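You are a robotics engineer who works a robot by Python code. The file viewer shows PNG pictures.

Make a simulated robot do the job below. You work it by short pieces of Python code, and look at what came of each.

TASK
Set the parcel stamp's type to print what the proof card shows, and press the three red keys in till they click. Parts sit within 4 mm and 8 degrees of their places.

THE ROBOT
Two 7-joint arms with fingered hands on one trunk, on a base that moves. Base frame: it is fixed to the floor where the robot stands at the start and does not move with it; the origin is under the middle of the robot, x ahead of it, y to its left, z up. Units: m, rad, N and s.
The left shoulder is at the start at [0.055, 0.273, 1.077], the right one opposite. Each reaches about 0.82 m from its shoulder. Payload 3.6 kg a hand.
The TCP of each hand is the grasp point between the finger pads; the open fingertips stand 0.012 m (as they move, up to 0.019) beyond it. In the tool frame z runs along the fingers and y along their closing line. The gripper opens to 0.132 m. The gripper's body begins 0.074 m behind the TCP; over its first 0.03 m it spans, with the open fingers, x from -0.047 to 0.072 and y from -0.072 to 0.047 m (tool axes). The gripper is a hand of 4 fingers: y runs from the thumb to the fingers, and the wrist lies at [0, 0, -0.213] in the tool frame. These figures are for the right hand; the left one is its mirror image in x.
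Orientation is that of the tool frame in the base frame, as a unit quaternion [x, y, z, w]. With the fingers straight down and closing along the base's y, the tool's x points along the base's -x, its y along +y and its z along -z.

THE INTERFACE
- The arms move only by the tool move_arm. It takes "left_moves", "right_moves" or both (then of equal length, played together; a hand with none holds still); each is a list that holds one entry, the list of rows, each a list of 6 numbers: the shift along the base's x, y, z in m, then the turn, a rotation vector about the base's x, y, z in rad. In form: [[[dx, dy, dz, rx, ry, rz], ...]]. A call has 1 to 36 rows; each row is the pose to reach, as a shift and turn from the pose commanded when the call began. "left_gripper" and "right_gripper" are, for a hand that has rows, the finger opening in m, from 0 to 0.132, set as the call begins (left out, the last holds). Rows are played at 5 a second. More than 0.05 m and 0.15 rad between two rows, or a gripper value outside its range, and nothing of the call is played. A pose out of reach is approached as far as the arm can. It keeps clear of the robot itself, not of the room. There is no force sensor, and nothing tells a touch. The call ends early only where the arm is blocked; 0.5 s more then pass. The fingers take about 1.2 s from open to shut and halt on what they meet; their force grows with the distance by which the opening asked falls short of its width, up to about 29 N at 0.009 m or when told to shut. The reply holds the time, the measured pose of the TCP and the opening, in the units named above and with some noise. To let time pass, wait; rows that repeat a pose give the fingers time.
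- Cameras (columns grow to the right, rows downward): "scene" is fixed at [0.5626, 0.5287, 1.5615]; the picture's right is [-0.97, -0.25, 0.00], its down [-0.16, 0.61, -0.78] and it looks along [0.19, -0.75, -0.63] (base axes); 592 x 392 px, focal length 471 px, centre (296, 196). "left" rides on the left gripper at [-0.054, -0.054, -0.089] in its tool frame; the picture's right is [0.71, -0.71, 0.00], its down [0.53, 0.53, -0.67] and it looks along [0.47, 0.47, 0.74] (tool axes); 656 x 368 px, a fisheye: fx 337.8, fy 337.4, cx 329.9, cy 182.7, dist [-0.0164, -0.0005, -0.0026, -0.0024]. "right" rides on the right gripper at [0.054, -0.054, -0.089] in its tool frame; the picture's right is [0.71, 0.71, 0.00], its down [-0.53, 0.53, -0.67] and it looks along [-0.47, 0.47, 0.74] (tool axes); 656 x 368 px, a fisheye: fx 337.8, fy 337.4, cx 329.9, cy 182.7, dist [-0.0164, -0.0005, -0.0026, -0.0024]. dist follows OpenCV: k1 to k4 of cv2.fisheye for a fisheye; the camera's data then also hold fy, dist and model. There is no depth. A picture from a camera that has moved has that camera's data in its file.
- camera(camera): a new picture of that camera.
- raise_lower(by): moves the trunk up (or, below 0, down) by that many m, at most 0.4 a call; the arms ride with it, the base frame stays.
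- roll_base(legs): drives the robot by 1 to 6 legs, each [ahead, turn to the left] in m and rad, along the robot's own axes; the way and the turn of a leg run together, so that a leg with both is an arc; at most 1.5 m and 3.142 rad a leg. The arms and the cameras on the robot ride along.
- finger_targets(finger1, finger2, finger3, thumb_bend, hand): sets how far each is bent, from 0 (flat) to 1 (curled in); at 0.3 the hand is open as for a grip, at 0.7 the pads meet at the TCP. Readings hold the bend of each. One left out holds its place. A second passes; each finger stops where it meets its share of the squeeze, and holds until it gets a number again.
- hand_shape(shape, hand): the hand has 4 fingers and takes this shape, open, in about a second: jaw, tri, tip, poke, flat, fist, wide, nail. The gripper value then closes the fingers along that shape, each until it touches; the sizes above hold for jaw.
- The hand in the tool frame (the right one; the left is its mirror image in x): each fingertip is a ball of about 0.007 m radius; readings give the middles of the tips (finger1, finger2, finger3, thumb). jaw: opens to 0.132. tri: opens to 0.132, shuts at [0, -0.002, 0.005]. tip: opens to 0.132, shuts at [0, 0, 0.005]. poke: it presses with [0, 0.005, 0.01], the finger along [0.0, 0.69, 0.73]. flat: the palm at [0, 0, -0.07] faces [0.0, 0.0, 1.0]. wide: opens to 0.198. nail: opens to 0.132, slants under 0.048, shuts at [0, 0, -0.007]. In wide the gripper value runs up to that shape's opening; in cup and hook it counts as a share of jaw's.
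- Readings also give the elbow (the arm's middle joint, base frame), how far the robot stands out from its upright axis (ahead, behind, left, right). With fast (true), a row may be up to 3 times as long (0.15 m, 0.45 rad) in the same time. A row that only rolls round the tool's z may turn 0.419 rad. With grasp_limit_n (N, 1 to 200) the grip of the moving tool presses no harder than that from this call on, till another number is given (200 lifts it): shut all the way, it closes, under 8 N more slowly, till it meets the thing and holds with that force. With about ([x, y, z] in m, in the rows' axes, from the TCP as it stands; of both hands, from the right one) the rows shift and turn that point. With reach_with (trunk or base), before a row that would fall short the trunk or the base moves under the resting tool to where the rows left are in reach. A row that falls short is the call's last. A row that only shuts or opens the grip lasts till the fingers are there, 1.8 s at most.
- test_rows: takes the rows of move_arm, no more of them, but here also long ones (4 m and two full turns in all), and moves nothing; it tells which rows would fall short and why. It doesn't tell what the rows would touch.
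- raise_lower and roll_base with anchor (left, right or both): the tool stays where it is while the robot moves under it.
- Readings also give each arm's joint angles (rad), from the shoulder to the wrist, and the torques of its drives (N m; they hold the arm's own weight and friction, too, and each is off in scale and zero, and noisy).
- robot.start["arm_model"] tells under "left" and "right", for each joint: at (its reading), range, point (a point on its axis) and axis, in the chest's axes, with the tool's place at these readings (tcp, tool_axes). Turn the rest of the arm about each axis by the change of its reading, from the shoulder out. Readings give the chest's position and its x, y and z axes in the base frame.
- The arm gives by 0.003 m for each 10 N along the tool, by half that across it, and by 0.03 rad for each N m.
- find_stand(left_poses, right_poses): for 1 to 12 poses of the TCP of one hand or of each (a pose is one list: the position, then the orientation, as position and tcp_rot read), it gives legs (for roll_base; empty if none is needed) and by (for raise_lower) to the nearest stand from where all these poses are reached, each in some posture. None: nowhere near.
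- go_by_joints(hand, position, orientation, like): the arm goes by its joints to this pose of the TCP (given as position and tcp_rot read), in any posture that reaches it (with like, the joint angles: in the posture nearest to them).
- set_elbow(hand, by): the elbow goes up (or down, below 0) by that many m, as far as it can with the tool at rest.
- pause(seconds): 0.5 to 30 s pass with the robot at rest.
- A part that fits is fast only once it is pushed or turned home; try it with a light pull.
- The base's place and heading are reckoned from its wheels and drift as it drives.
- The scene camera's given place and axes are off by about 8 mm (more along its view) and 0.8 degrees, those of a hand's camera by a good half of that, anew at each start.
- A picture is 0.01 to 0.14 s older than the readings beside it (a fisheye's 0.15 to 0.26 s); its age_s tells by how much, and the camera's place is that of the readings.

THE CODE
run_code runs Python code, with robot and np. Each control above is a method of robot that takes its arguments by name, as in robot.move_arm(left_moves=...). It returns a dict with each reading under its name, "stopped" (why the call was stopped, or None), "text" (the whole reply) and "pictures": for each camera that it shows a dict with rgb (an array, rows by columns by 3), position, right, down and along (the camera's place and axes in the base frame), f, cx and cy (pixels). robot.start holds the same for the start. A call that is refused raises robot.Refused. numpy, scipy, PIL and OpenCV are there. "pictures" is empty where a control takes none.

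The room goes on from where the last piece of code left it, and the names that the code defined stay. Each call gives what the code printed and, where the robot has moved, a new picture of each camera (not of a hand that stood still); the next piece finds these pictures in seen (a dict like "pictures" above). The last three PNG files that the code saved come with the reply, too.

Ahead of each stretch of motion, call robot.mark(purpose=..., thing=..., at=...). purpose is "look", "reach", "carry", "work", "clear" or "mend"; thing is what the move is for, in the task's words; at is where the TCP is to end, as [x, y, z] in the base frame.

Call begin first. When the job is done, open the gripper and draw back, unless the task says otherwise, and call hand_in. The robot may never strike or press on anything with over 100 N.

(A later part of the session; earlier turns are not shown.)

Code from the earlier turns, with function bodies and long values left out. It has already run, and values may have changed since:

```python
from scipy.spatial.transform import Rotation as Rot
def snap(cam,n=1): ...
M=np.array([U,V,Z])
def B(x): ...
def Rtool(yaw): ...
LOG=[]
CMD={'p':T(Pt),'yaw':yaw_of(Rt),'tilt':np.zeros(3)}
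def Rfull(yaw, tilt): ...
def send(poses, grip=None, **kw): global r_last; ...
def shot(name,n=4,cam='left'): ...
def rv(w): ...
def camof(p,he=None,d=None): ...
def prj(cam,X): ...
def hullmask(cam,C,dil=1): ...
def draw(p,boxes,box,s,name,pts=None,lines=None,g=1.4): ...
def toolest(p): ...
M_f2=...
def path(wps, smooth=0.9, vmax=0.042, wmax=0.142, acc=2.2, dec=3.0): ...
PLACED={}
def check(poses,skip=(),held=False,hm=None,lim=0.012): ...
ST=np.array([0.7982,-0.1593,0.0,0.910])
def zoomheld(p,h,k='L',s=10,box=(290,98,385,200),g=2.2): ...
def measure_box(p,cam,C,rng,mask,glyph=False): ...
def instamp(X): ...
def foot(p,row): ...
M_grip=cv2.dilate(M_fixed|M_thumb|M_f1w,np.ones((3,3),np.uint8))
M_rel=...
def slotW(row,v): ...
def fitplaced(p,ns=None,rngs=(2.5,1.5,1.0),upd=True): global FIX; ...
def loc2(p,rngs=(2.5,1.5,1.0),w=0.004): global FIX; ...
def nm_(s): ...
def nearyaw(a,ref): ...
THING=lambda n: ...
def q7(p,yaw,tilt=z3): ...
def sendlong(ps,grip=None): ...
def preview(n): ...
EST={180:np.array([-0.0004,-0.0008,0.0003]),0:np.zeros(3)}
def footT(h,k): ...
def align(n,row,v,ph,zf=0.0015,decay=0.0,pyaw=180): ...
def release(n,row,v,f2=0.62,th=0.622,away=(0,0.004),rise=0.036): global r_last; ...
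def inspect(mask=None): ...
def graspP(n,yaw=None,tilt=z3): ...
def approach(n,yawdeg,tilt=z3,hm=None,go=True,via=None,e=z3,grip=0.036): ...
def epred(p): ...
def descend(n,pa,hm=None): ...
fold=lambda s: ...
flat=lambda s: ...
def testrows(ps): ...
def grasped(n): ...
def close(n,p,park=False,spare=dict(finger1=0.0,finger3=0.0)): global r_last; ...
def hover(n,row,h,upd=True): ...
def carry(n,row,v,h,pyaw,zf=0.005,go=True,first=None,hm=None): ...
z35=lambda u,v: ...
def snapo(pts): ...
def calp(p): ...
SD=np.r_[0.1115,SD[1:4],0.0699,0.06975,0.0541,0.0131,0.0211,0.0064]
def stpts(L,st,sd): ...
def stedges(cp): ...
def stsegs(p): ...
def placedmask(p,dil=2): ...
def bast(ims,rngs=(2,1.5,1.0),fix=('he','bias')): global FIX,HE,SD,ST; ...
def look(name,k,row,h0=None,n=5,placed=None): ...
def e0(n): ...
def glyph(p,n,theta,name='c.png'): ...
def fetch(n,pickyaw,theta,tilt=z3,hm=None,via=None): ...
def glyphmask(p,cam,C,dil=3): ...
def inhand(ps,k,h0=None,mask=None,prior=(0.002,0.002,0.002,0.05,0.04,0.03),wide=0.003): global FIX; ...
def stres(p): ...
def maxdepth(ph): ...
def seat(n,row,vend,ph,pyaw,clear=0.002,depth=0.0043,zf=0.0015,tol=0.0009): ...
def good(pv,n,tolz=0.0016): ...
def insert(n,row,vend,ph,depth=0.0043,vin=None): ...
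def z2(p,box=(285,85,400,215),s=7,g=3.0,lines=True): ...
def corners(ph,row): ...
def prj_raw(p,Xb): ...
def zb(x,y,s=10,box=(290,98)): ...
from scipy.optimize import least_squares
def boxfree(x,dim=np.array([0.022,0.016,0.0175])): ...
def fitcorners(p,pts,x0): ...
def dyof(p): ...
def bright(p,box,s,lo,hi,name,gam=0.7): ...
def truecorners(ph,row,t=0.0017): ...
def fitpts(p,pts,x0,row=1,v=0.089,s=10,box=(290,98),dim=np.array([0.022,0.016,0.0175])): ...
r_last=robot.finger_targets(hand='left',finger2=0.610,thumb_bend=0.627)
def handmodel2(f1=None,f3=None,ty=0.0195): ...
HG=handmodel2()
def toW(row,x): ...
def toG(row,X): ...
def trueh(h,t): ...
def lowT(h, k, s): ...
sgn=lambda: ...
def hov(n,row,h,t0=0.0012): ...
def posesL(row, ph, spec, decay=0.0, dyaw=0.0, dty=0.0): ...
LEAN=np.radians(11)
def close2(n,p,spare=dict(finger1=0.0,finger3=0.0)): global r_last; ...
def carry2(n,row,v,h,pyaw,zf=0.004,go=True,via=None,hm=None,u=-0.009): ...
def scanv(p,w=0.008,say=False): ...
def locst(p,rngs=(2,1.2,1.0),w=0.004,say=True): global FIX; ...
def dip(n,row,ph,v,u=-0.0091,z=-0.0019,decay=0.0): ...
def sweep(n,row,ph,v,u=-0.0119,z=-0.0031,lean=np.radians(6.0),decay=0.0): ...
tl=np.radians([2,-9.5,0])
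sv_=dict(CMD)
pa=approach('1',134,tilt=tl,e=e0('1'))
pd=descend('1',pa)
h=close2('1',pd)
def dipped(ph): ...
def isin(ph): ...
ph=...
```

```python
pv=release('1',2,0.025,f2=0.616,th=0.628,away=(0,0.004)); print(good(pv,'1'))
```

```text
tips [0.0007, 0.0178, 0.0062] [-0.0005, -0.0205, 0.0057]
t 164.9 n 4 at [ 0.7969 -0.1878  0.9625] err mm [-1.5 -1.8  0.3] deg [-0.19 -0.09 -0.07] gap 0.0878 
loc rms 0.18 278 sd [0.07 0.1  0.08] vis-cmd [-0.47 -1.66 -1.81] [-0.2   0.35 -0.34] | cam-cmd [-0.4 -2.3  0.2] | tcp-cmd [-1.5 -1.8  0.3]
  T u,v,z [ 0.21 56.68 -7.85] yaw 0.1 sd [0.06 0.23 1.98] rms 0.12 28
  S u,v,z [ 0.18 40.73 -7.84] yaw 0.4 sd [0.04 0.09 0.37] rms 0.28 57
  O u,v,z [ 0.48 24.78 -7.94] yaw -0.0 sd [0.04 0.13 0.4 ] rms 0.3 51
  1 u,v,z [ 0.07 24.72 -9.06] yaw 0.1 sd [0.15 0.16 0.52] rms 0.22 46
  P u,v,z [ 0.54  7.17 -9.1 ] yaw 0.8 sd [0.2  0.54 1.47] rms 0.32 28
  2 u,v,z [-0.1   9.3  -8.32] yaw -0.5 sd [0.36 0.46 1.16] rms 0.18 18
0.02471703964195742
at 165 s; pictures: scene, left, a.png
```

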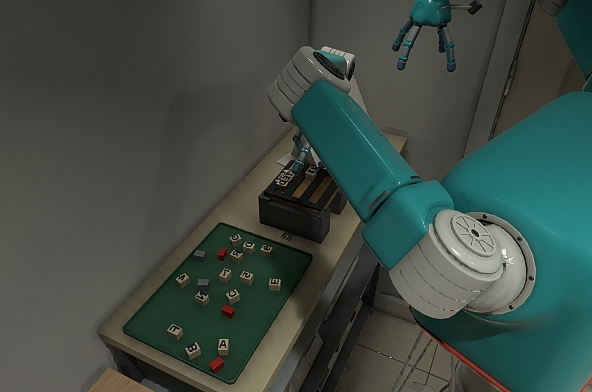

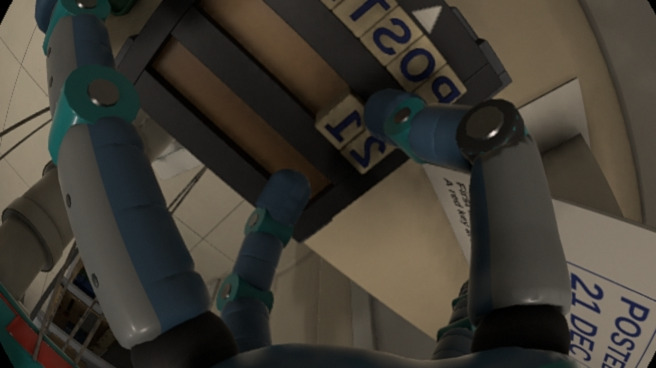

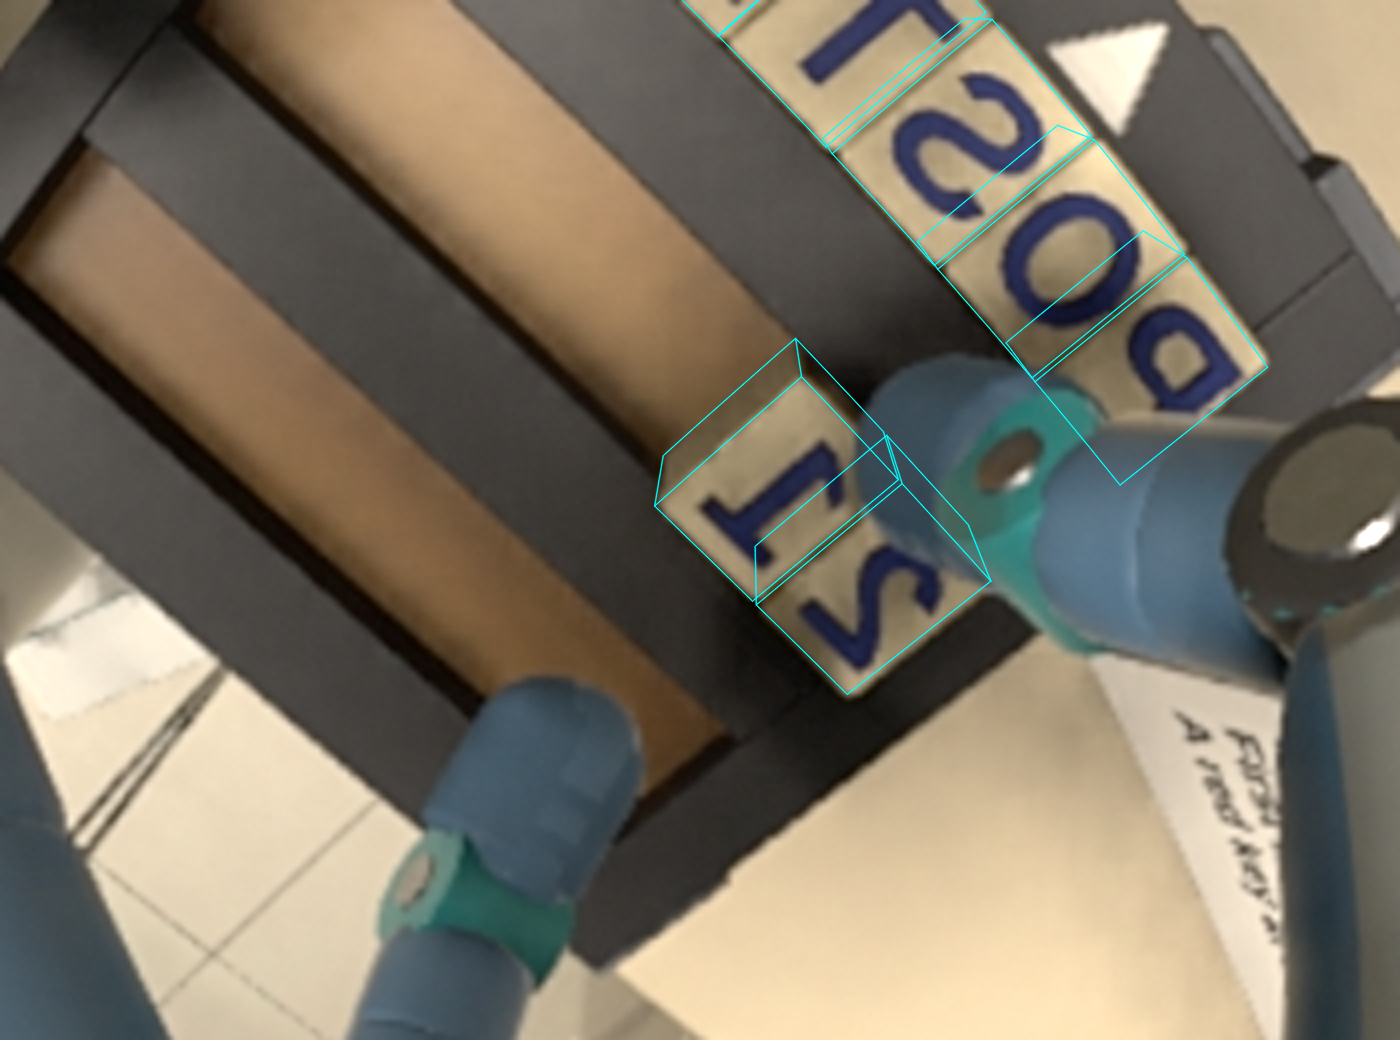

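```python
def floorlim(row,ph,ps,zmin=0.0080):
    P_,R_=toolest_=toolest(ph); c=ph['cmd']; Rc=M@Rfull(c['yaw'],c['tilt']); e=P_-c['p']; tp=np.array(r_last['left_fingertips'])[[1,3]]; out=[]
    for p_,y,tl in ps:
        z=(tp@(M@Rfull(y,tl)@Rc.T@R_).T+p_+e)[:,2].min()-ST[3]; out.append((p_+[0,0,max(0,zmin-z)],y,tl))
    return out
def dip(n,row,ph,v,u=-0.0091,z=-0.0020,decay=0.0):
    L=ph['L']; dl=np.clip(LEAN+np.arcsin(ph['ax'][0]),-0.06,0.06); dl=dl if abs(dl)>0.035 else 0; dy_=-ph['yw']*0.8
    N=3 if L[2]-z<0.007 else 4; sp=[]
    for i,(a,b) in enumerate({3:[(0.75,0.4),(1,0.85),(1,1)],4:[(0.6,0.25),(0.95,0.65),(1,0.93),(1,1)]}[N]):
        sp.append((L[0]+(u-L[0])*a,L[1]+(v-L[1])*b,L[2]+(z-L[2])*b,dl*a))
    ez=(toolest(ph)[0]-ph['cmd']['p'])[2]; ex=max(0,ez-0.0018)*0.7
    ps=[(p_+[0,0,ex*s[2]/z if s[2]<0 else 0],y,t) for (p_,y,t),s in zip(floorlim(row,ph,posesL(row,ph,sp,decay,dy_)),sp)]
    send(ps); return hov(n,row,ph['h'])
def sweep(n,row,ph,v,u=-0.0117,z=-0.0028,lean=np.radians(6.0),decay=0.0):
    L=ph['L']; dl=lean+np.arcsin(ph['ax'][0]); dl=float(np.clip(dl,-0.12,0.02)); z1=np.clip(L[2],-0.0028,-0.0020)
    sp=[(L[0]+(u-L[0])*0.35,L[1]+(v-L[1])*0.6,z1,0),(L[0]+(u-L[0])*0.9,v,z1,dl*0.3),(u-0.0002,v,(z1+z)/2,dl*0.8),(u+0.0002,v,z,dl)]
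    send(floorlim(row,ph,posesL(row,ph,sp,decay,-ph['yw']*0.5),0.0086)); return hov(n,row,ph['h'])
def isin(ph):
    th=-np.arcsin(ph['ax'][0]); face=ph['L'][0]+ph['L'][2]*np.tan(th)
    ok=ph['L'][2]<-0.0013 and (ph['Hi'][2]<-0.0012 or (face<-0.0108 and ph['Hi'][0]<0.0113 and th<np.radians(13)))
    print('face',round(face*1e3,2),'IN' if ok else 'CHECK'); return ok
def put(n,row,v,ph):
    ph=dip(n,row,ph,v+0.0017); PH[0]=ph
    if not (ph['L'][2]<-0.0003 and ph['L'][0]>-0.0112): print('dip not good'); return None
    ph=sweep(n,row,ph,v); PH[0]=ph
    if not isin(ph): return None
    pv=release(n,row,v,f2=0.616,th=0.628,away=(0,0.004)); print('v',good(pv,n)); return pv
PH=[None]; EST[180]=np.array([0.0,-0.0007,0.0013])
pa=approach('b2',205,e=e0('b2')); pd=descend('b2',pa); h=close2('b2',pd)
ph=carry2('b2',2,0.0455,h,180)
```

```text
b2 yaw 206.0 q7 1.56
rows 13 near: {}
t 168.1 n 13 at [0.8825 0.1445 0.8633] err mm [-1.   0.3  0.5] deg [0.26 0.26 0.03] gap 0.0341 
loc rms 0.26 802 moved {}
vis-cmd [ 0.12  5.03 -0.67] [0.21 0.22 0.07] | cam-cmd [-0.9 -0.1  1.8] | tcp-cmd [-1.   0.3  0.5]
b2 [0.8817 0.1459] 26.2 pts 89 bend [0.05, 0.59, 0.04, 0.59]
rows 4 near: {'4': ('th', 3, 2.8)}
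t 169.3 n 4 at [0.8837 0.1421 0.8447] err mm [0.8 0.1 1.3] deg [ 0.26  0.26 -0.24] gap 0.0341 
loc rms 0.22 720 moved {}
vis-cmd [1.37 4.13 0.22] [ 0.23  0.26 -0.25] | cam-cmd [ 0.  -0.7  1.9] | tcp-cmd [0.8 0.1 1.3]
b2 [0.8818 0.1459] 25.9 pts 89 bend [0.05, 0.59, 0.04, 0.59]
to go tool [-1.25  0.74  2.02] yaw -0.08
t 169.8 n 2 at [0.8807 0.1422 0.8423] err mm [-1.  -0.6  0.9] deg [ 0.1   0.21 -0.24] gap 0.0341 
tips [[-0.0983, -0.0003, -0.0106], [0.0, 0.0177, 0.0054], [0.0984, 0.0011, -0.0113], [0.0005, -0.0146, 0.0048]] fingers
in hand mm [-0.51  1.88  0.28] deg [-2.    0.91  0.66] sd [0.25 0.25 0.42 0.58 0.44 0.37] rms 0.15 69
dy 0.5
rows 13 near: {'stamp': ('held', 12, 1.7), '@1': ('held', 12, 2.9)}
t 174.8 n 13 at [ 0.7991 -0.169   0.9324] err mm [-0.2  0.1 -1.3] deg [0.05 0.34 0.44] gap 0.0856 
in hand mm [-2.73  1.69  0.92] deg [0.14 0.71 1.28] sd [0.6  0.59 0.82 1.8  1.35 1.17] rms 0.26 21
loc rms 0.25 242 sd [0.04 0.08 0.05] vis-cmd [-0.27 -0.16  0.42] [-0.03  0.49 -0.05] | cam-cmd [-0.8  0.5 -0.6] | tcp-cmd [-0.2  0.1 -1.3]
foot u,v,z mm [ 1.75 47.61  3.59] yaw -1.35 lean u,v [-11.56   0.74]
dy 0.99 near edge [-8.76 48.34  2.36] far edge [12.78 47.83  6.81] tips u,z [-14.9  13.7  15.   20.1] tq [15.8  6.   4.4 -2.1 -0.2]
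  1 u,v,z [ 0.15 24.56 -8.35] yaw 0.3 sd [0.42 0.93 1.16] rms 0.12 14
at 175 s; pictures: scene, left, b.png, a.png
```

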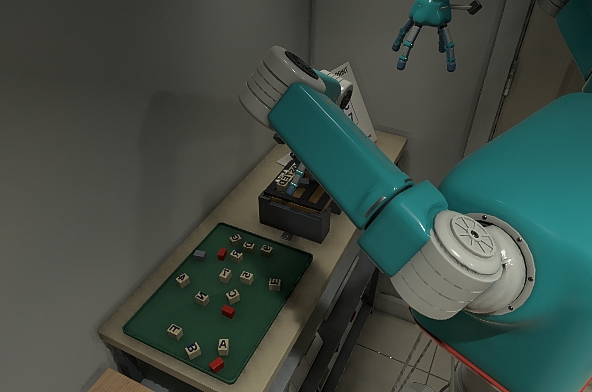

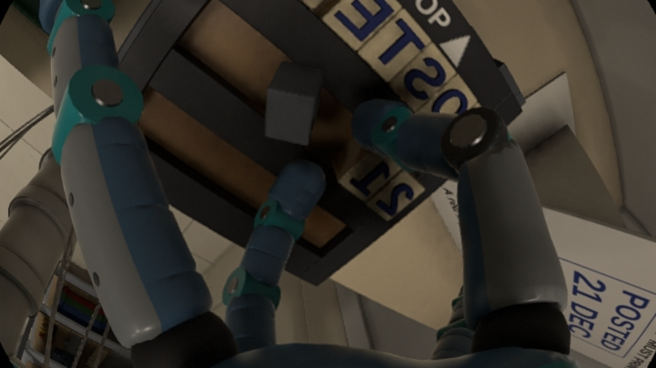

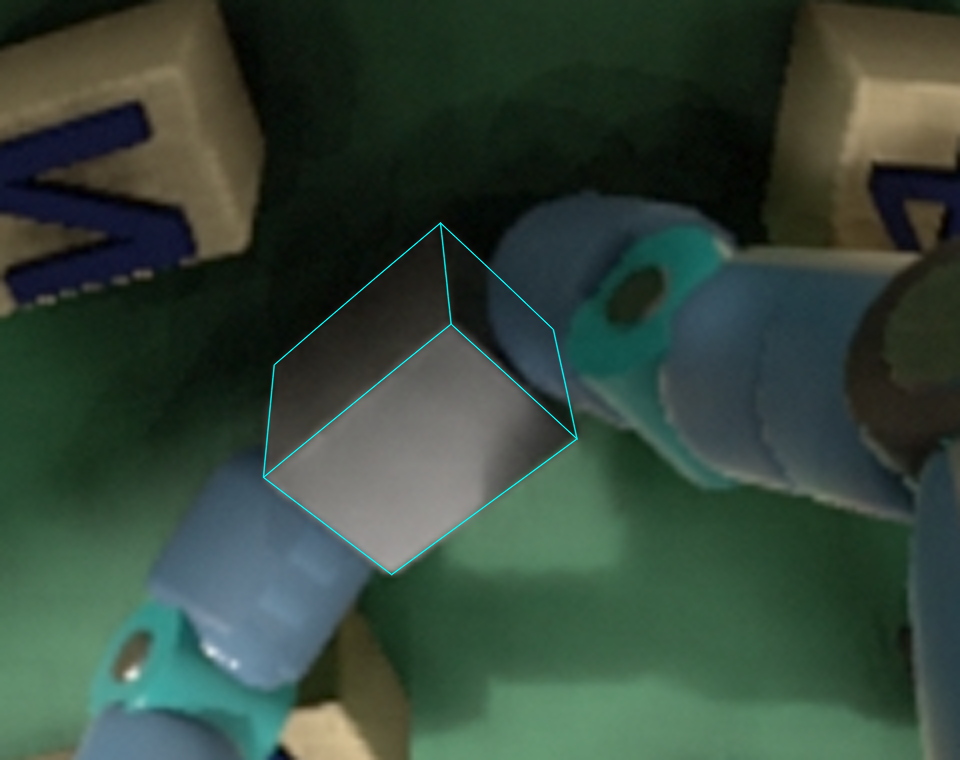

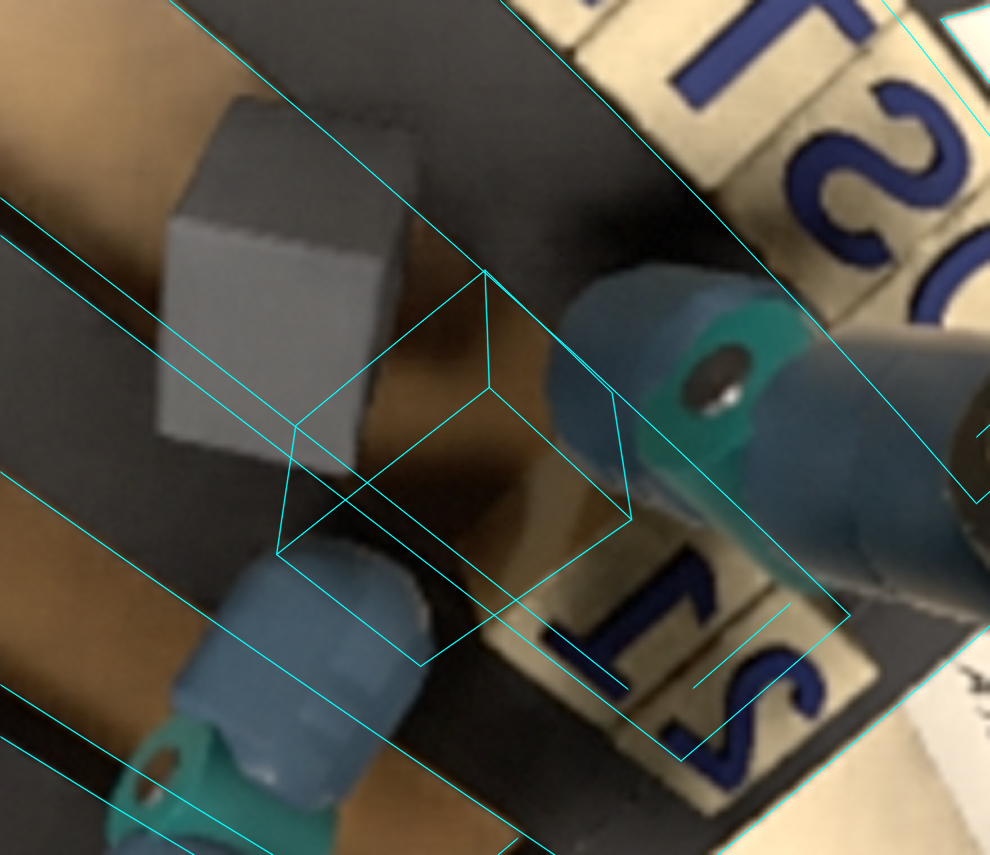

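```python
print(r_last['text'][:900])
pz=shot(nm_('Z'),12); pz['d']=np.zeros(6); camof(pz); pz['placed']=list(PLACED)
m_=np.zeros((368,656),np.uint8); m_[55:150,260:328]=1; pz['mask']=M_grip|M_f2|m_; locst(pz); fitplaced(pz)
bright(pz,(250,50,340,155),10,0,120,'b.png');
```

```text
t: 174.8
left_position: [0.7511, -0.321, 0.9324]
left_tcp_rot: [-0.633, 0.767, -0.078, 0.065]
left_finger_gap: 0.0856
left_shape: fingers
left_bend: [0.0, 0.64, 0.0, 0.65]
left_fingertips: [[-0.0983, -0.0003, -0.0106], [-0.0001, 0.016, 0.0051], [0.0984, 0.0011, -0.0113], [0.0005, -0.0146, 0.0048]]
left_joint angles: [1.93, 0.431, -1.894, 1.421, -1.307, 1.091, 1.672]
left_joint torques: [15.81, 5.97, 4.43, -2.13, -0.25, -0.26, -0.11]
left_elbow: [0.7283, -0.0531, 1.2662]
right_position: [0.5439, -0.5095, 1.1549]
right_tcp_rot: [0.293, 0.956, 0.0, -0.001]
right_finger_gap: 0.1319
right_shape: jaw
right_bend: [0.3, 0.3, 0.3, 0.3]
right_fingertips: [[0.0718, -0.0002, 0.0051], [0.0, 0.0717, 0.0058], [-0.0726, -0.0003, 0.0047], [0.0008, -0.0732, 0.0043]]
right_joint angles: [1.829, 1.096, -1.229, 1.655, 1.976, -1.805, -0.555]
right_joint torques: [14.12, 2.74, 3.83, -2.71, 0.12, -0.16, 0.06]
r
loc rms 0.25 239 sd [0.04 0.08 0.05] vis-cmd [-0.27 -0.15  0.42] [-0.03  0.48 -0.05] | cam-cmd [-0.8  0.5 -0.6] | tcp-cmd [-0.2  0.1 -1.3]
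  Eb u,v,z [-0.02 73.16 -8.3 ] yaw 0.1 sd [0.29 0.42 1.39] rms 0.08 12
  T u,v,z [-0.4  57.58 -5.76] yaw 0.5 sd [0.12 0.21 0.51] rms 0.2 41
  S u,v,z [-0.26 41.55 -6.28] yaw 0.3 sd [0.17 0.37 0.75] rms 0.15 32
  O u,v,z [ 0.21 24.04 -7.  ] yaw 0.3 sd [0.23 0.68 1.05] rms 0.21 27
  1 u,v,z [ 0.17 24.54 -8.34] yaw -0.1 sd [0.39 0.69 1.1 ] rms 0.18 28
  2 u,v,z [-0.18  8.99 -8.14] yaw -0.0 sd [0.17 0.42 0.53] rms 0.22 31
at 175 s; pictures: b.png
```

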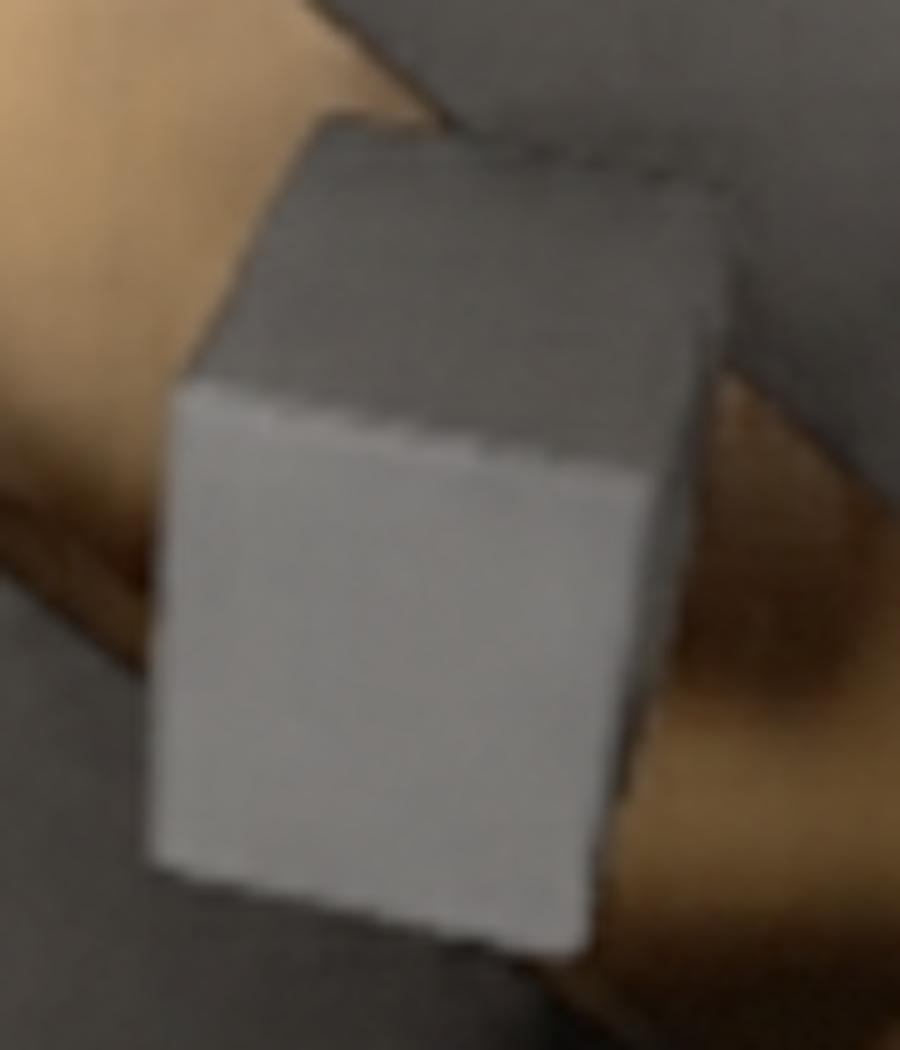

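```python
obs=np.array([zb(*q,s=10,box=(250,50)) for q in [(178,376),(652,470),(588,968),(146,862),(322,112),(745,192)]]); cam=camof(pz)
Lc=np.array([[.5,.5,1],[.5,-.5,1],[-.5,-.5,1],[-.5,.5,1],[.5,.5,0],[.5,-.5,0]])
s0=slotW(2,0.07)
def m1(x): return (Lc*x[3:6])@rv([0,0,x[2]]).T+[s0[0]+x[0],s0[1]+x[1],ST[3]]
f=least_squares(lambda x:(prj(cam,m1(x))-obs).ravel(),[0,0,0.7,0.022,0.016,0.017],x_scale=[1e-3,1e-3,.05,1e-3,1e-3,1e-3]); print(np.round(f.x*[1e3,1e3,57.3,1e3,1e3,1e3],2),np.round(f.fun,2)); xb=f.x
for dim in [(0.022,0.016,0.0175),(0.022,0.0175,0.016),(0.0175,0.016,0.022)]:
    m2=lambda x:(Lc*dim)@(rv([x[3],x[4],0])@rv([0,0,x[5]])).T+[s0[0]+x[0],s0[1]+x[1],ST[3]+x[2]]
    f=least_squares(lambda x:(prj(cam,m2(x))-obs).ravel(),[0,0,0,0,0,0.7],x_scale=[1e-3]*3+[.05]*3); print(dim,np.round(f.x*([1e3]*3+[57.3]*3),2),round(np.sqrt(np.mean(f.fun**2)),2))
print(np.round(toG(2,m1(xb))*1e3,1))
print([ (l[0]['t'],np.round(l[0]['left_joint angles'],2)) for l in LOG[-12:]])
```

```text
[ 3.02 -0.63 28.75 16.3  14.06 26.48] [  6.94  -2.06   8.42  -1.57   0.49  -1.42  -1.28   1.24  -7.47   2.35 -10.89   2.43]
(0.022, 0.016, 0.0175) [  4.34  -5.44  -5.39  -1.67 -23.4   35.66] 0.58
(0.022, 0.0175, 0.016) [  3.81  -6.16  -6.11  -2.83 -25.08  36.39] 1.85
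(0.0175, 0.016, 0.022) [  5.6   -4.37  -3.33  -4.91 -15.83  35.53] 1.54
[[ 6.8 79.5 26.5]
 [13.6 67.2 26.5]
 [-0.7 59.3 26.5]
 [-7.5 71.6 26.5]
 [ 6.8 79.5  0. ]
 [13.6 67.2  0. ]]
[(150.6, array([ 1.94,  0.35, -1.85,  1.19, -1.13,  1.19,  1.5 ])), (154.1, array([ 1.7 ,  1.28, -2.13,  1.73, -1.53,  0.92,  0.34])), (155.1, array([ 1.66,  1.26, -2.14,  1.73, -1.56,  0.88,  0.38])), (155.5, array([ 1.66,  1.26, -2.14,  1.73, -1.57,  0.88,  0.38])), (160.1, array([ 1.92,  0.26, -1.91,  1.16, -1.22,  1.28,  1.56])), (161.2, array([ 1.92,  0.23, -1.92,  1.14, -1.23,  1.28,  1.59])), (162.4, array([ 1.88,  0.23, -1.87,  1.05, -1.16,  1.33,  1.49])), (164.9, array([ 1.93,  0.27, -1.85,  1.09, -1.14,  1.37,  1.48])), (168.1, array([ 1.69,  1.19, -2.09,  1.69, -1.3 ,  0.93,  1.51])), (169.3, array([ 1.65,  1.16, -2.09,  1.67, -1.31,  0.89,  1.52])), (169.8, array([ 1.65,  1.15, -2.09,  1.67, -1.32,  0.89,  1.53])), (174.8, array([ 1.93,  0.43, -1.89,  1.42, -1.31,  1.09,  1.67]))]
at 175 s; pictures: none, as the robot has not moved
```

```python
dim=np.array([0.022,0.016,0.0175]); L8=np.r_[Lc,[[-.5,-.5,0],[-.5,.5,0]]]
m2=lambda x,L=Lc:(L*dim)@(rv([x[3],x[4],0])@rv([0,0,x[5]])).T+[s0[0]+x[0],s0[1]+x[1],ST[3]+x[2]]
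f=least_squares(lambda x:(prj(cam,m2(x))-obs).ravel(),[0,0,0,0,0,0.7],x_scale=[1e-3]*3+[.05]*3); print(np.round(f.fun,2)); xb=f.x
print(np.round(toG(2,m2(xb,L8))*1e3,1)); Rb=rv([xb[3],xb[4],0])@rv([0,0,xb[5]]); print(np.round(Rb,3))
Cb=m2(xb,L8)
draw(pz,[],(230,30,380,180),6,'a.png',None,[(Cb[a],Cb[b]) for a,b in [(0,1),(1,2),(2,3),(3,0),(0,4),(1,5),(2,6),(3,7),(4,5),(5,6),(6,7),(7,4)]]+stsegs(pz),g=2.2)
pr=snap('right',24); uv=prj_raw(pr,B(Cb.mean(0)))[0]; x0,y0=int(uv[0])-50,max(0,int(uv[1])-40); bright(pr,(x0,y0,x0+100,y0+80),9,0,150,'c.png');
```

```text
[-0.76 -0.26  0.58  0.09 -0.73 -0.85  0.71  0.48 -0.51  0.02  0.7   0.53]
[[  1.4  78.   12. ]
 [  9.9  65.1  16.1]
 [ -6.6  52.1   9.3]
 [-15.1  65.    5.3]
 [  8.3  77.5  -4.1]
 [ 16.8  64.6   0. ]
 [  0.4  51.6  -6.7]
 [ -8.1  64.5 -10.8]]
[[ 0.749 -0.53  -0.397]
 [ 0.588  0.809  0.028]
 [ 0.306 -0.255  0.917]]
at 175 s; pictures: a.png, c.png
```

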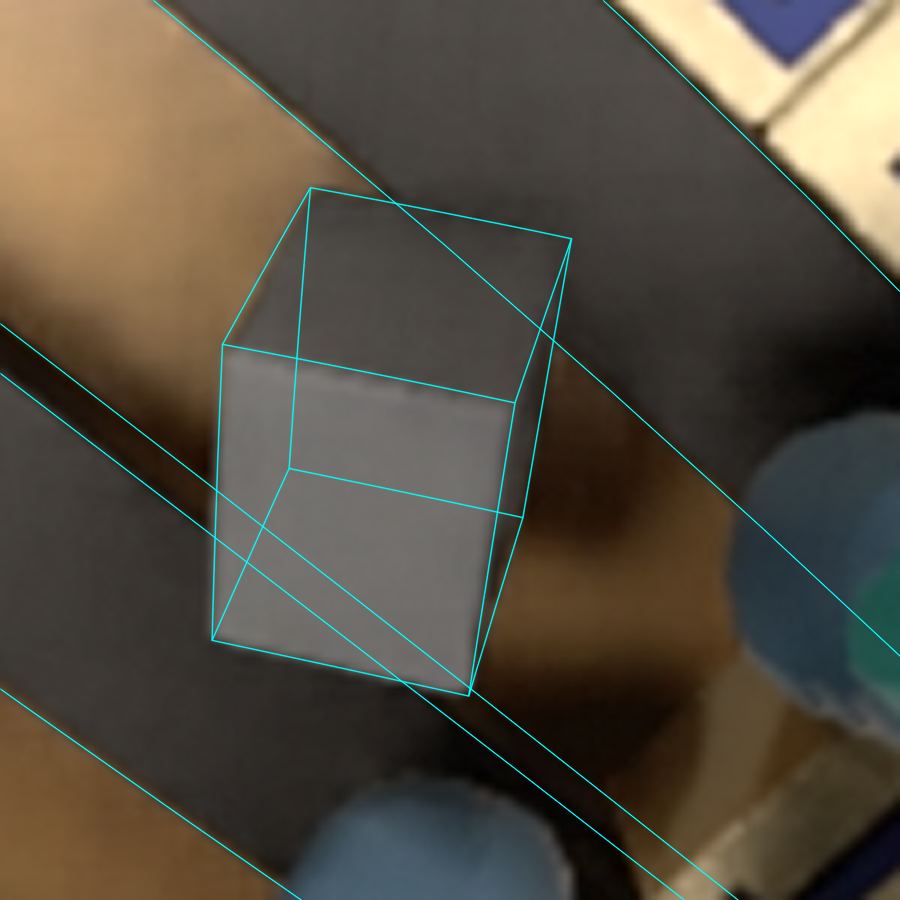

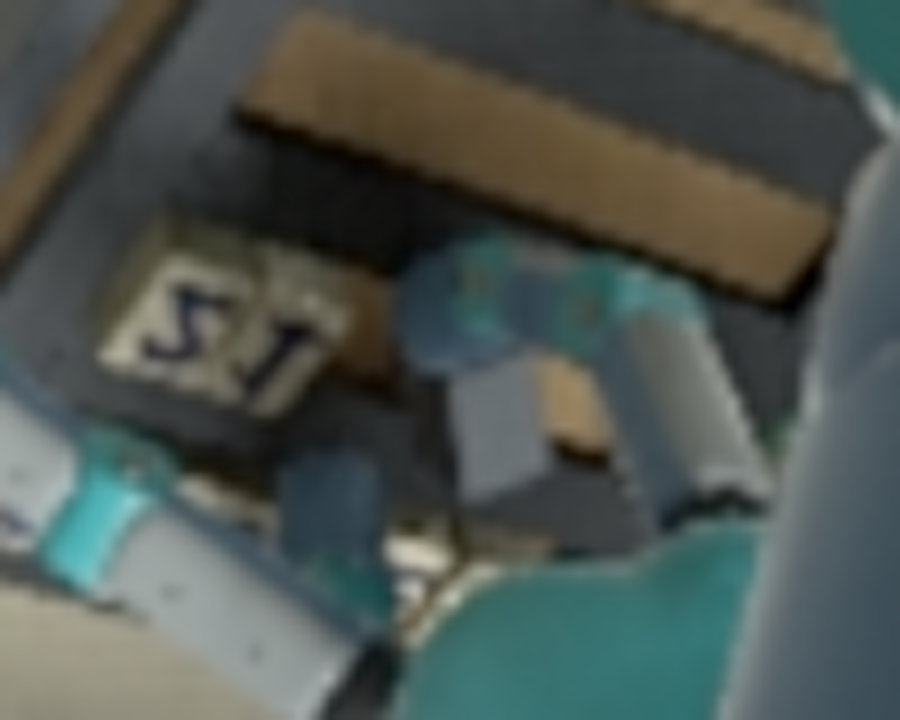

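```python
Cb=m2(xb,L8); dcam=cam[0]-Cb.mean(0); t=(ST[3]-SD[3])-Cb[:,2].min(); Cb=Cb+dcam/dcam[2]*t; print(t,np.round(toG(2,Cb)*1e3,1))
def yawtilt(Rt,yaw=None):   # table-axes tool rotation -> (yaw, tilt)
    if yaw is None:
        f=lambda y:Rot.from_matrix((M@Rtool(y)).T@Rt).as_rotvec()[2]
        yaw=np.arctan2(Rt[1,1],Rt[0,1])
        for i in range(5): yaw-=f(yaw)
    return yaw,Rot.from_matrix((M@Rtool(yaw)).T@Rt).as_rotvec()
def plang(Cb,s=0.0045,g=0.0028,rot=10):
    a=Cb[0]-Cb[3]; a/=np.linalg.norm(a); b=Cb[0]-Cb[1]; b/=np.linalg.norm(b); n=np.cross(a,b)
    zs=[rv(b*np.radians(q))@(-n) for q in (rot,-rot)]; z=min(zs,key=lambda z:z[2]); Rt=np.c_[np.cross(b,z),b,z]
    c=Cb[:4].mean(0)+a*s-n*g; yaw,tl=yawtilt(Rt); return c-Rt@np.array([0.0003,0.0013,0.005]),yaw,tl,Rt,c
gP,gy,gt,Rt,cc=plang(Cb); print(toG(2,gP),np.degrees(gy),np.degrees(gt))
def ribclear(X,row=2):
    G=toG(row,X); u=np.abs(G[:,0]); return np.where(u>0.01153,G[:,2],np.hypot(0.01153-u,G[:,2]))-0.0083
for op in (0,0.003,0.005): print(op,ribclear(np.array([cc+Rt[:,1]*(0.0165+op),cc-Rt[:,1]*(0.0165+op)]))*1e3)
c=CMD['p']; pre=gP+[0,0,0.016]
ps=path([(c+[0.001,-0.001,0.022],CMD['yaw'],CMD['tilt']),(pre+[0,-0.003,0.010],gy+0.15,gt),(pre,gy,gt)],dec=4); check(ps,hm=HG,lim=0.01); testrows(ps+[(gP,gy,gt)])
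```

```text
0.0029274901347164928 [[  2.   78.8  14.9]
 [ 10.6  65.9  19. ]
 [ -5.9  53.   12.3]
 [-14.4  65.9   8.2]
 [  9.   78.4  -1.1]
 [ 17.5  65.5   2.9]
 [  1.1  52.5  -3.8]
 [ -7.4  65.4  -7.9]]
[0.0022 0.0683 0.0176] 124.34884773946376 [14.8035 -8.2642 -0.    ]
0 [1.4628 8.2987]
0.003 [0.0051 9.0616]
0.005 [-0.8904  9.5709]
rows 12 near: {'stamp': ('f2', 0, 7.3), '@S': ('th', 0, 8.7), '@T': ('th', 0, 9.2), '@1': ('f2', 0, 7.4)}
every row is in reach
left fingertips at the last pose, as now bent (base frame): [[0.843, -0.258, 0.953], [0.753, -0.286, 0.92], [0.665, -0.337, 0.926], [0.764, -0.314, 0.928]]
at 175 s; pictures: scene
```

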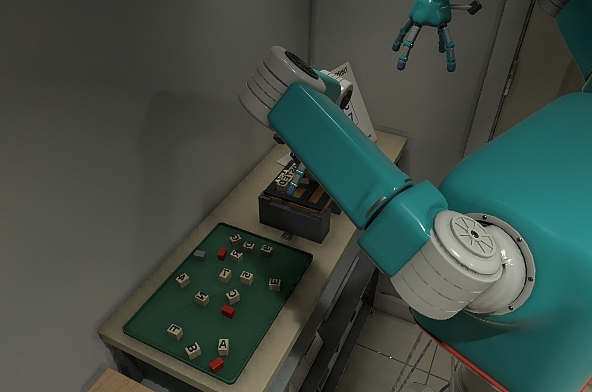

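```python
robot.mark(purpose='mend',thing='grey blank',at=[float(x) for x in B(gP)])
r_last=robot.finger_targets(hand='left',finger2=0.642,thumb_bend=0.628)
send(ps); print(r_last['left_fingertips'])
E12=[(0,1),(1,2),(2,3),(3,0),(0,4),(1,5),(2,6),(3,7),(4,5),(5,6),(6,7),(7,4)]
def lookfree(Cb,n=8,box=(260,50,400,200),s=6.5):
    p=shot(nm_('Z'),n); p['d']=np.zeros(6); cam=camof(p); p['placed']=list(PLACED)
    p['mask']=M_grip|M_rel|M_f2|hullmask(cam,Cb,10); locst(p)
    draw(p,[],box,s,'a.png',None,[(Cb[a],Cb[b]) for a,b in E12]+stsegs(p),g=2.2); bright(p,box,s,0,130,'b.png'); return p
pz2=lookfree(Cb)
```

```text
t 178.5 n 12 at [ 0.8009 -0.1486  0.9441] err mm [-0.7 -2.4 -1.7] deg [0.13 0.12 0.3 ] gap 0.0867 
[[-0.0983, -0.0003, -0.0106], [-0.0001, 0.016, 0.0051], [0.0984, 0.0011, -0.0113], [0.0003, -0.0202, 0.0054]]
loc rms 0.28 273 sd [0.06 0.08 0.06] vis-cmd [ 0.08 -1.97  0.18] [-0.1   0.39  0.07] | cam-cmd [ 0.2 -1.8 -0.3] | tcp-cmd [-0.7 -2.4 -1.7]
at 178 s; pictures: scene, left, a.png, b.png
```

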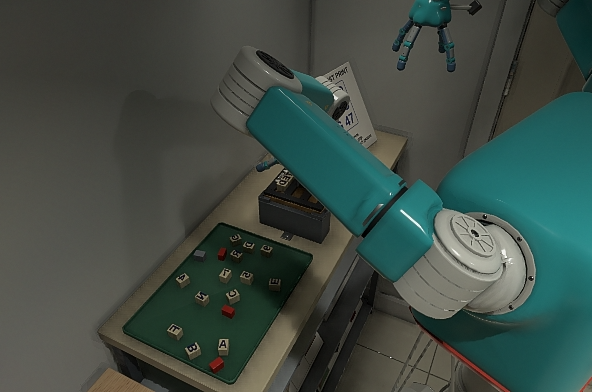

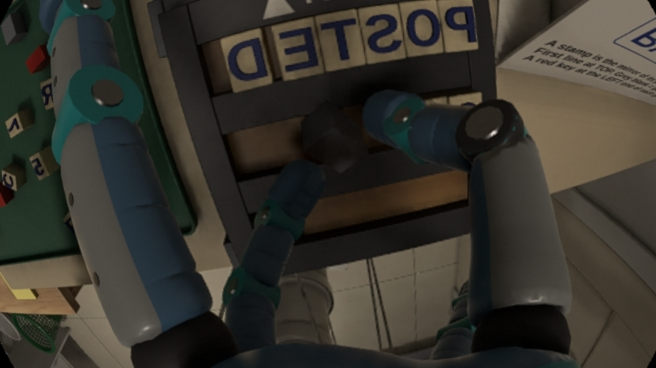

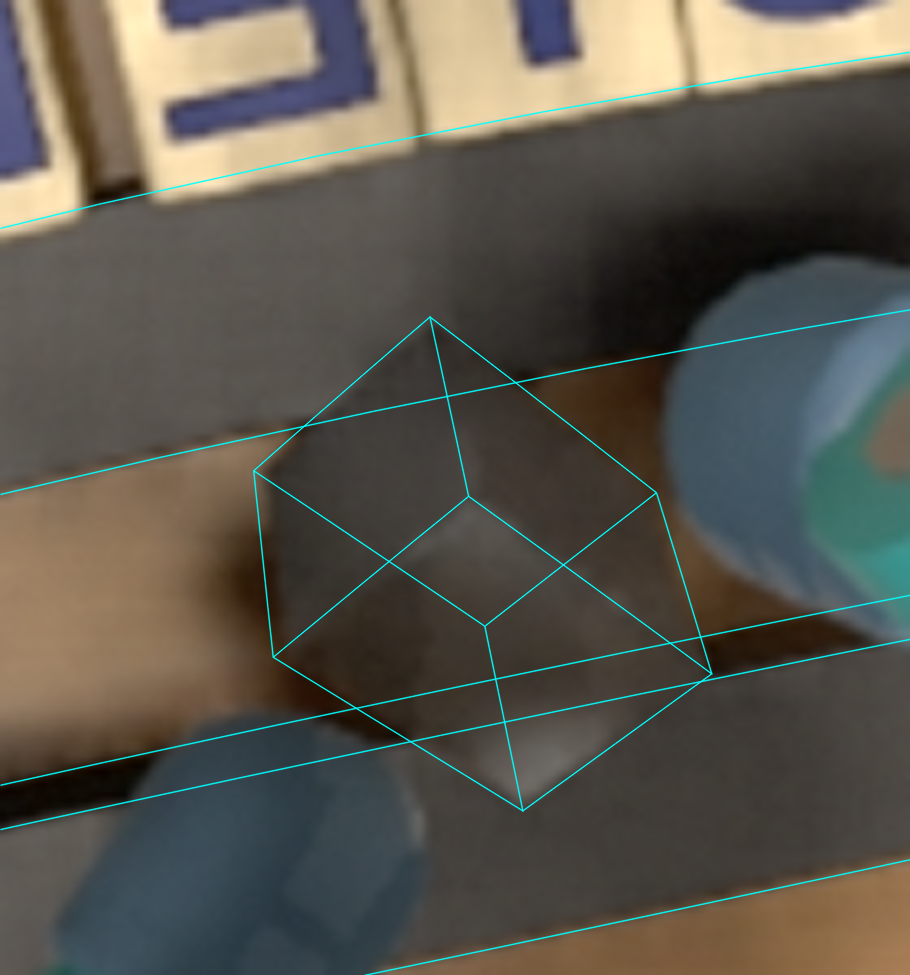

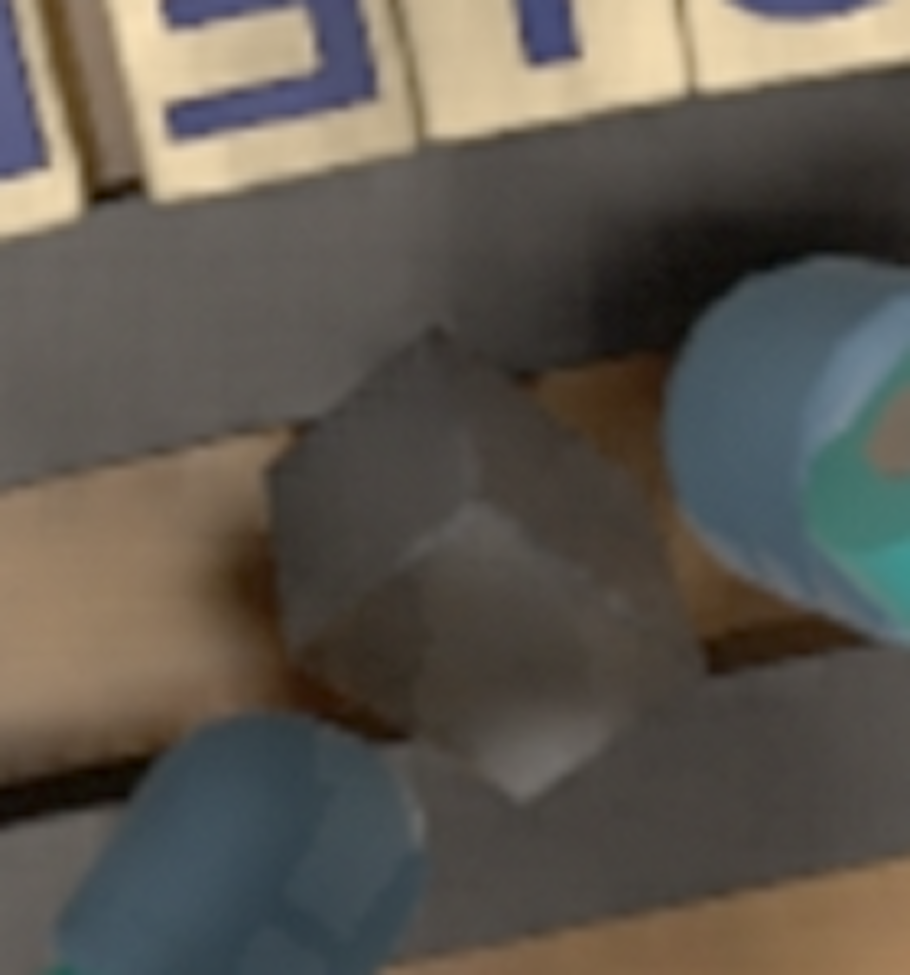

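```python
e=np.array([0.0,-0.0014,0.0007]); zt=Rt[:,2]; bt=Rt[:,1]
send([(gP-e-zt*0.0115+bt*0.001,gy,gt),(gP-e-zt*0.005+bt*0.001,gy,gt),(gP-e-zt*0.001+bt*0.0004,gy,gt),(gP-e,gy,gt)])
pz3=lookfree(Cb); P_,R_=toolest(pz3); print('to go tool',R_.T@(gP-P_)*1e3,r_last['left_fingertips'],np.round(r_last['left_joint torques'],1))
```

```text
t 179.8 n 4 at [ 0.8011 -0.1455  0.9278] err mm [-0.5 -0.7 -1.3] deg [0.13 0.12 0.3 ] gap 0.0867 
loc rms 0.28 256 sd [0.04 0.06 0.05] vis-cmd [-0.03 -1.63  0.26] [ 0.08  0.37 -0.03] | cam-cmd [-0.7 -0.9 -2.4] | tcp-cmd [-0.5 -0.7 -1.3]
to go tool [-0.215   0.0565 -0.4458] [[-0.0983, -0.0003, -0.0106], [-0.0001, 0.016, 0.0051], [0.0984, 0.0011, -0.0113], [0.0003, -0.0202, 0.0054]] [14.9  5.6  5.1 -1.5 -0.2 -0.3 -0.2]
at 180 s; pictures: scene, left, a.png, b.png
```

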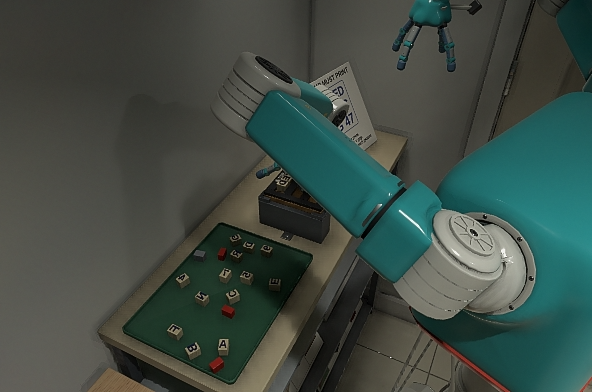

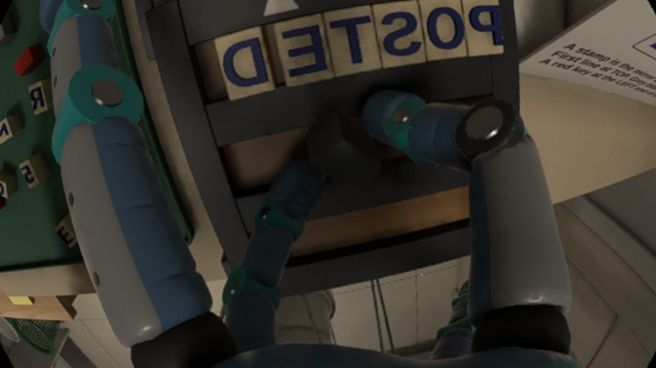

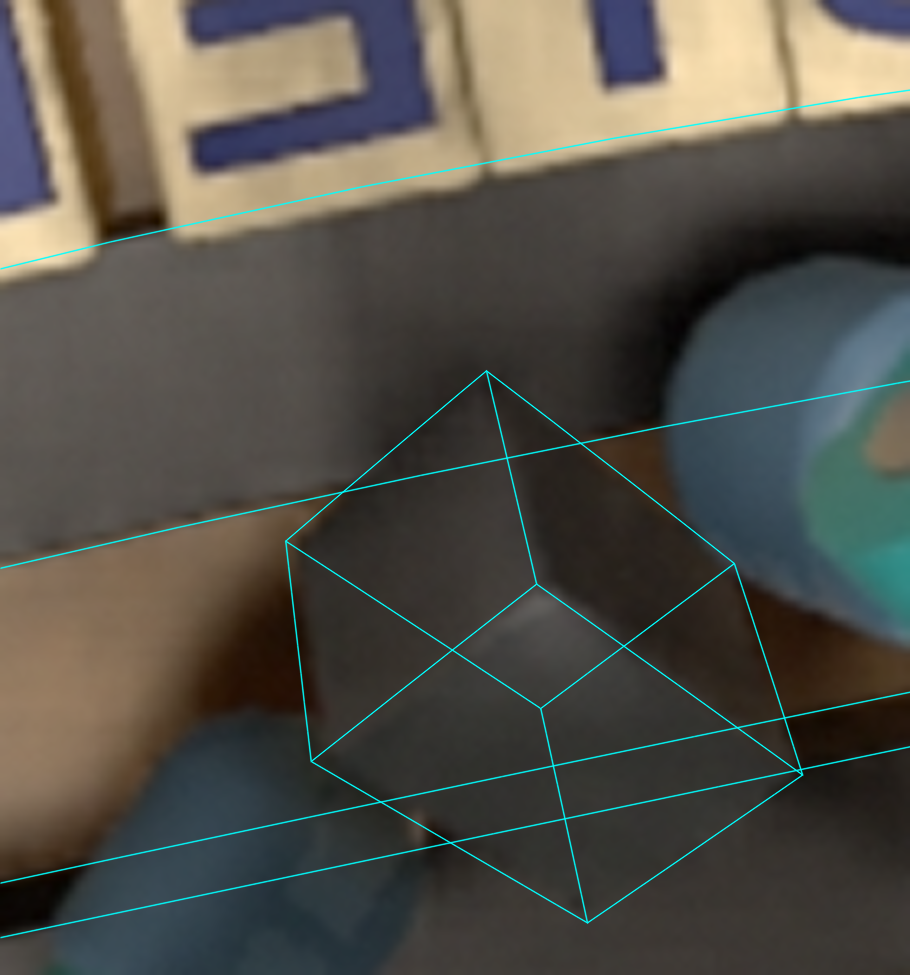

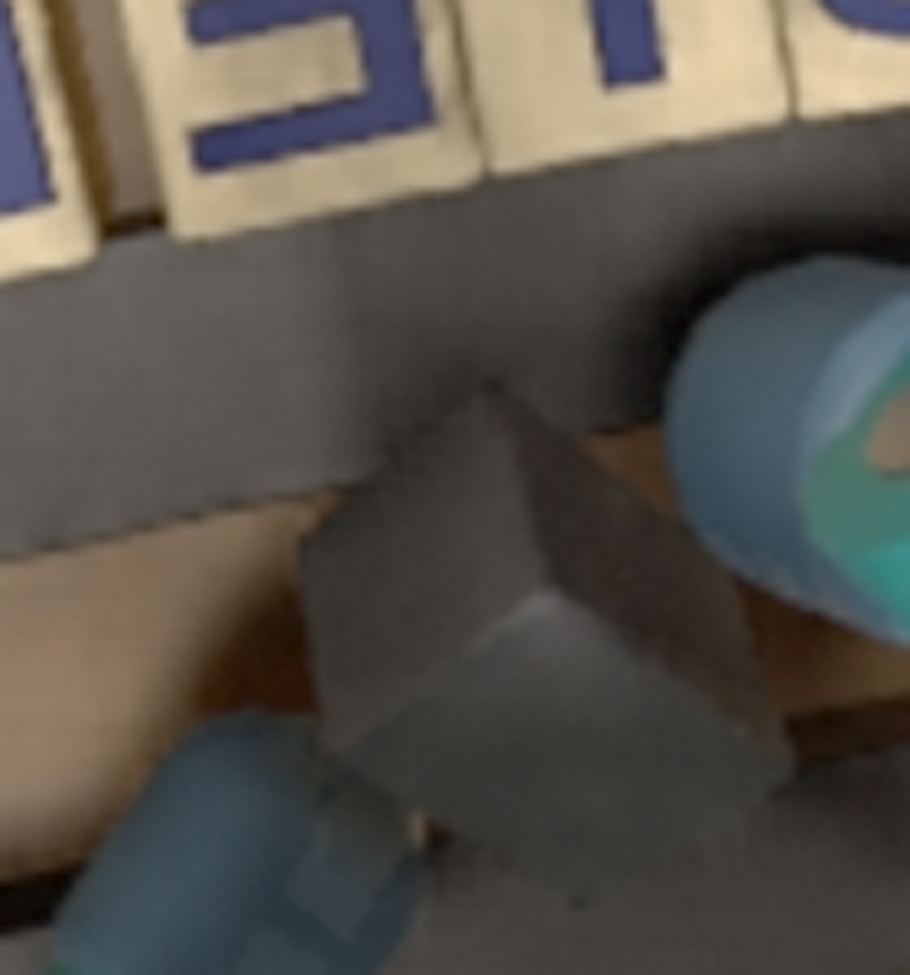

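```python
r_last=robot.finger_targets(hand='left',finger2=0.670,thumb_bend=0.674); print(r_last['left_fingertips'],r_last['left_bend'],np.round(r_last['left_joint torques'],1))
pz4=lookfree(Cb)
```

```text
[[-0.0983, -0.0003, -0.0106], [-0.001, 0.0134, 0.0063], [0.0984, 0.0011, -0.0113], [0.0003, -0.0112, 0.0056]] [0.0, 0.65, 0.0, 0.67] [14.7  5.1  4.7 -1.3  0.  -0.2 -0.2]
loc rms 0.28 251 sd [0.04 0.06 0.06] vis-cmd [-0.   -1.48  0.03] [ 0.03  0.33 -0.02] | cam-cmd [-0.3 -0.8 -2. ] | tcp-cmd [-0.1 -0.7 -0.8]
at 181 s; pictures: scene, a.png, b.png
```

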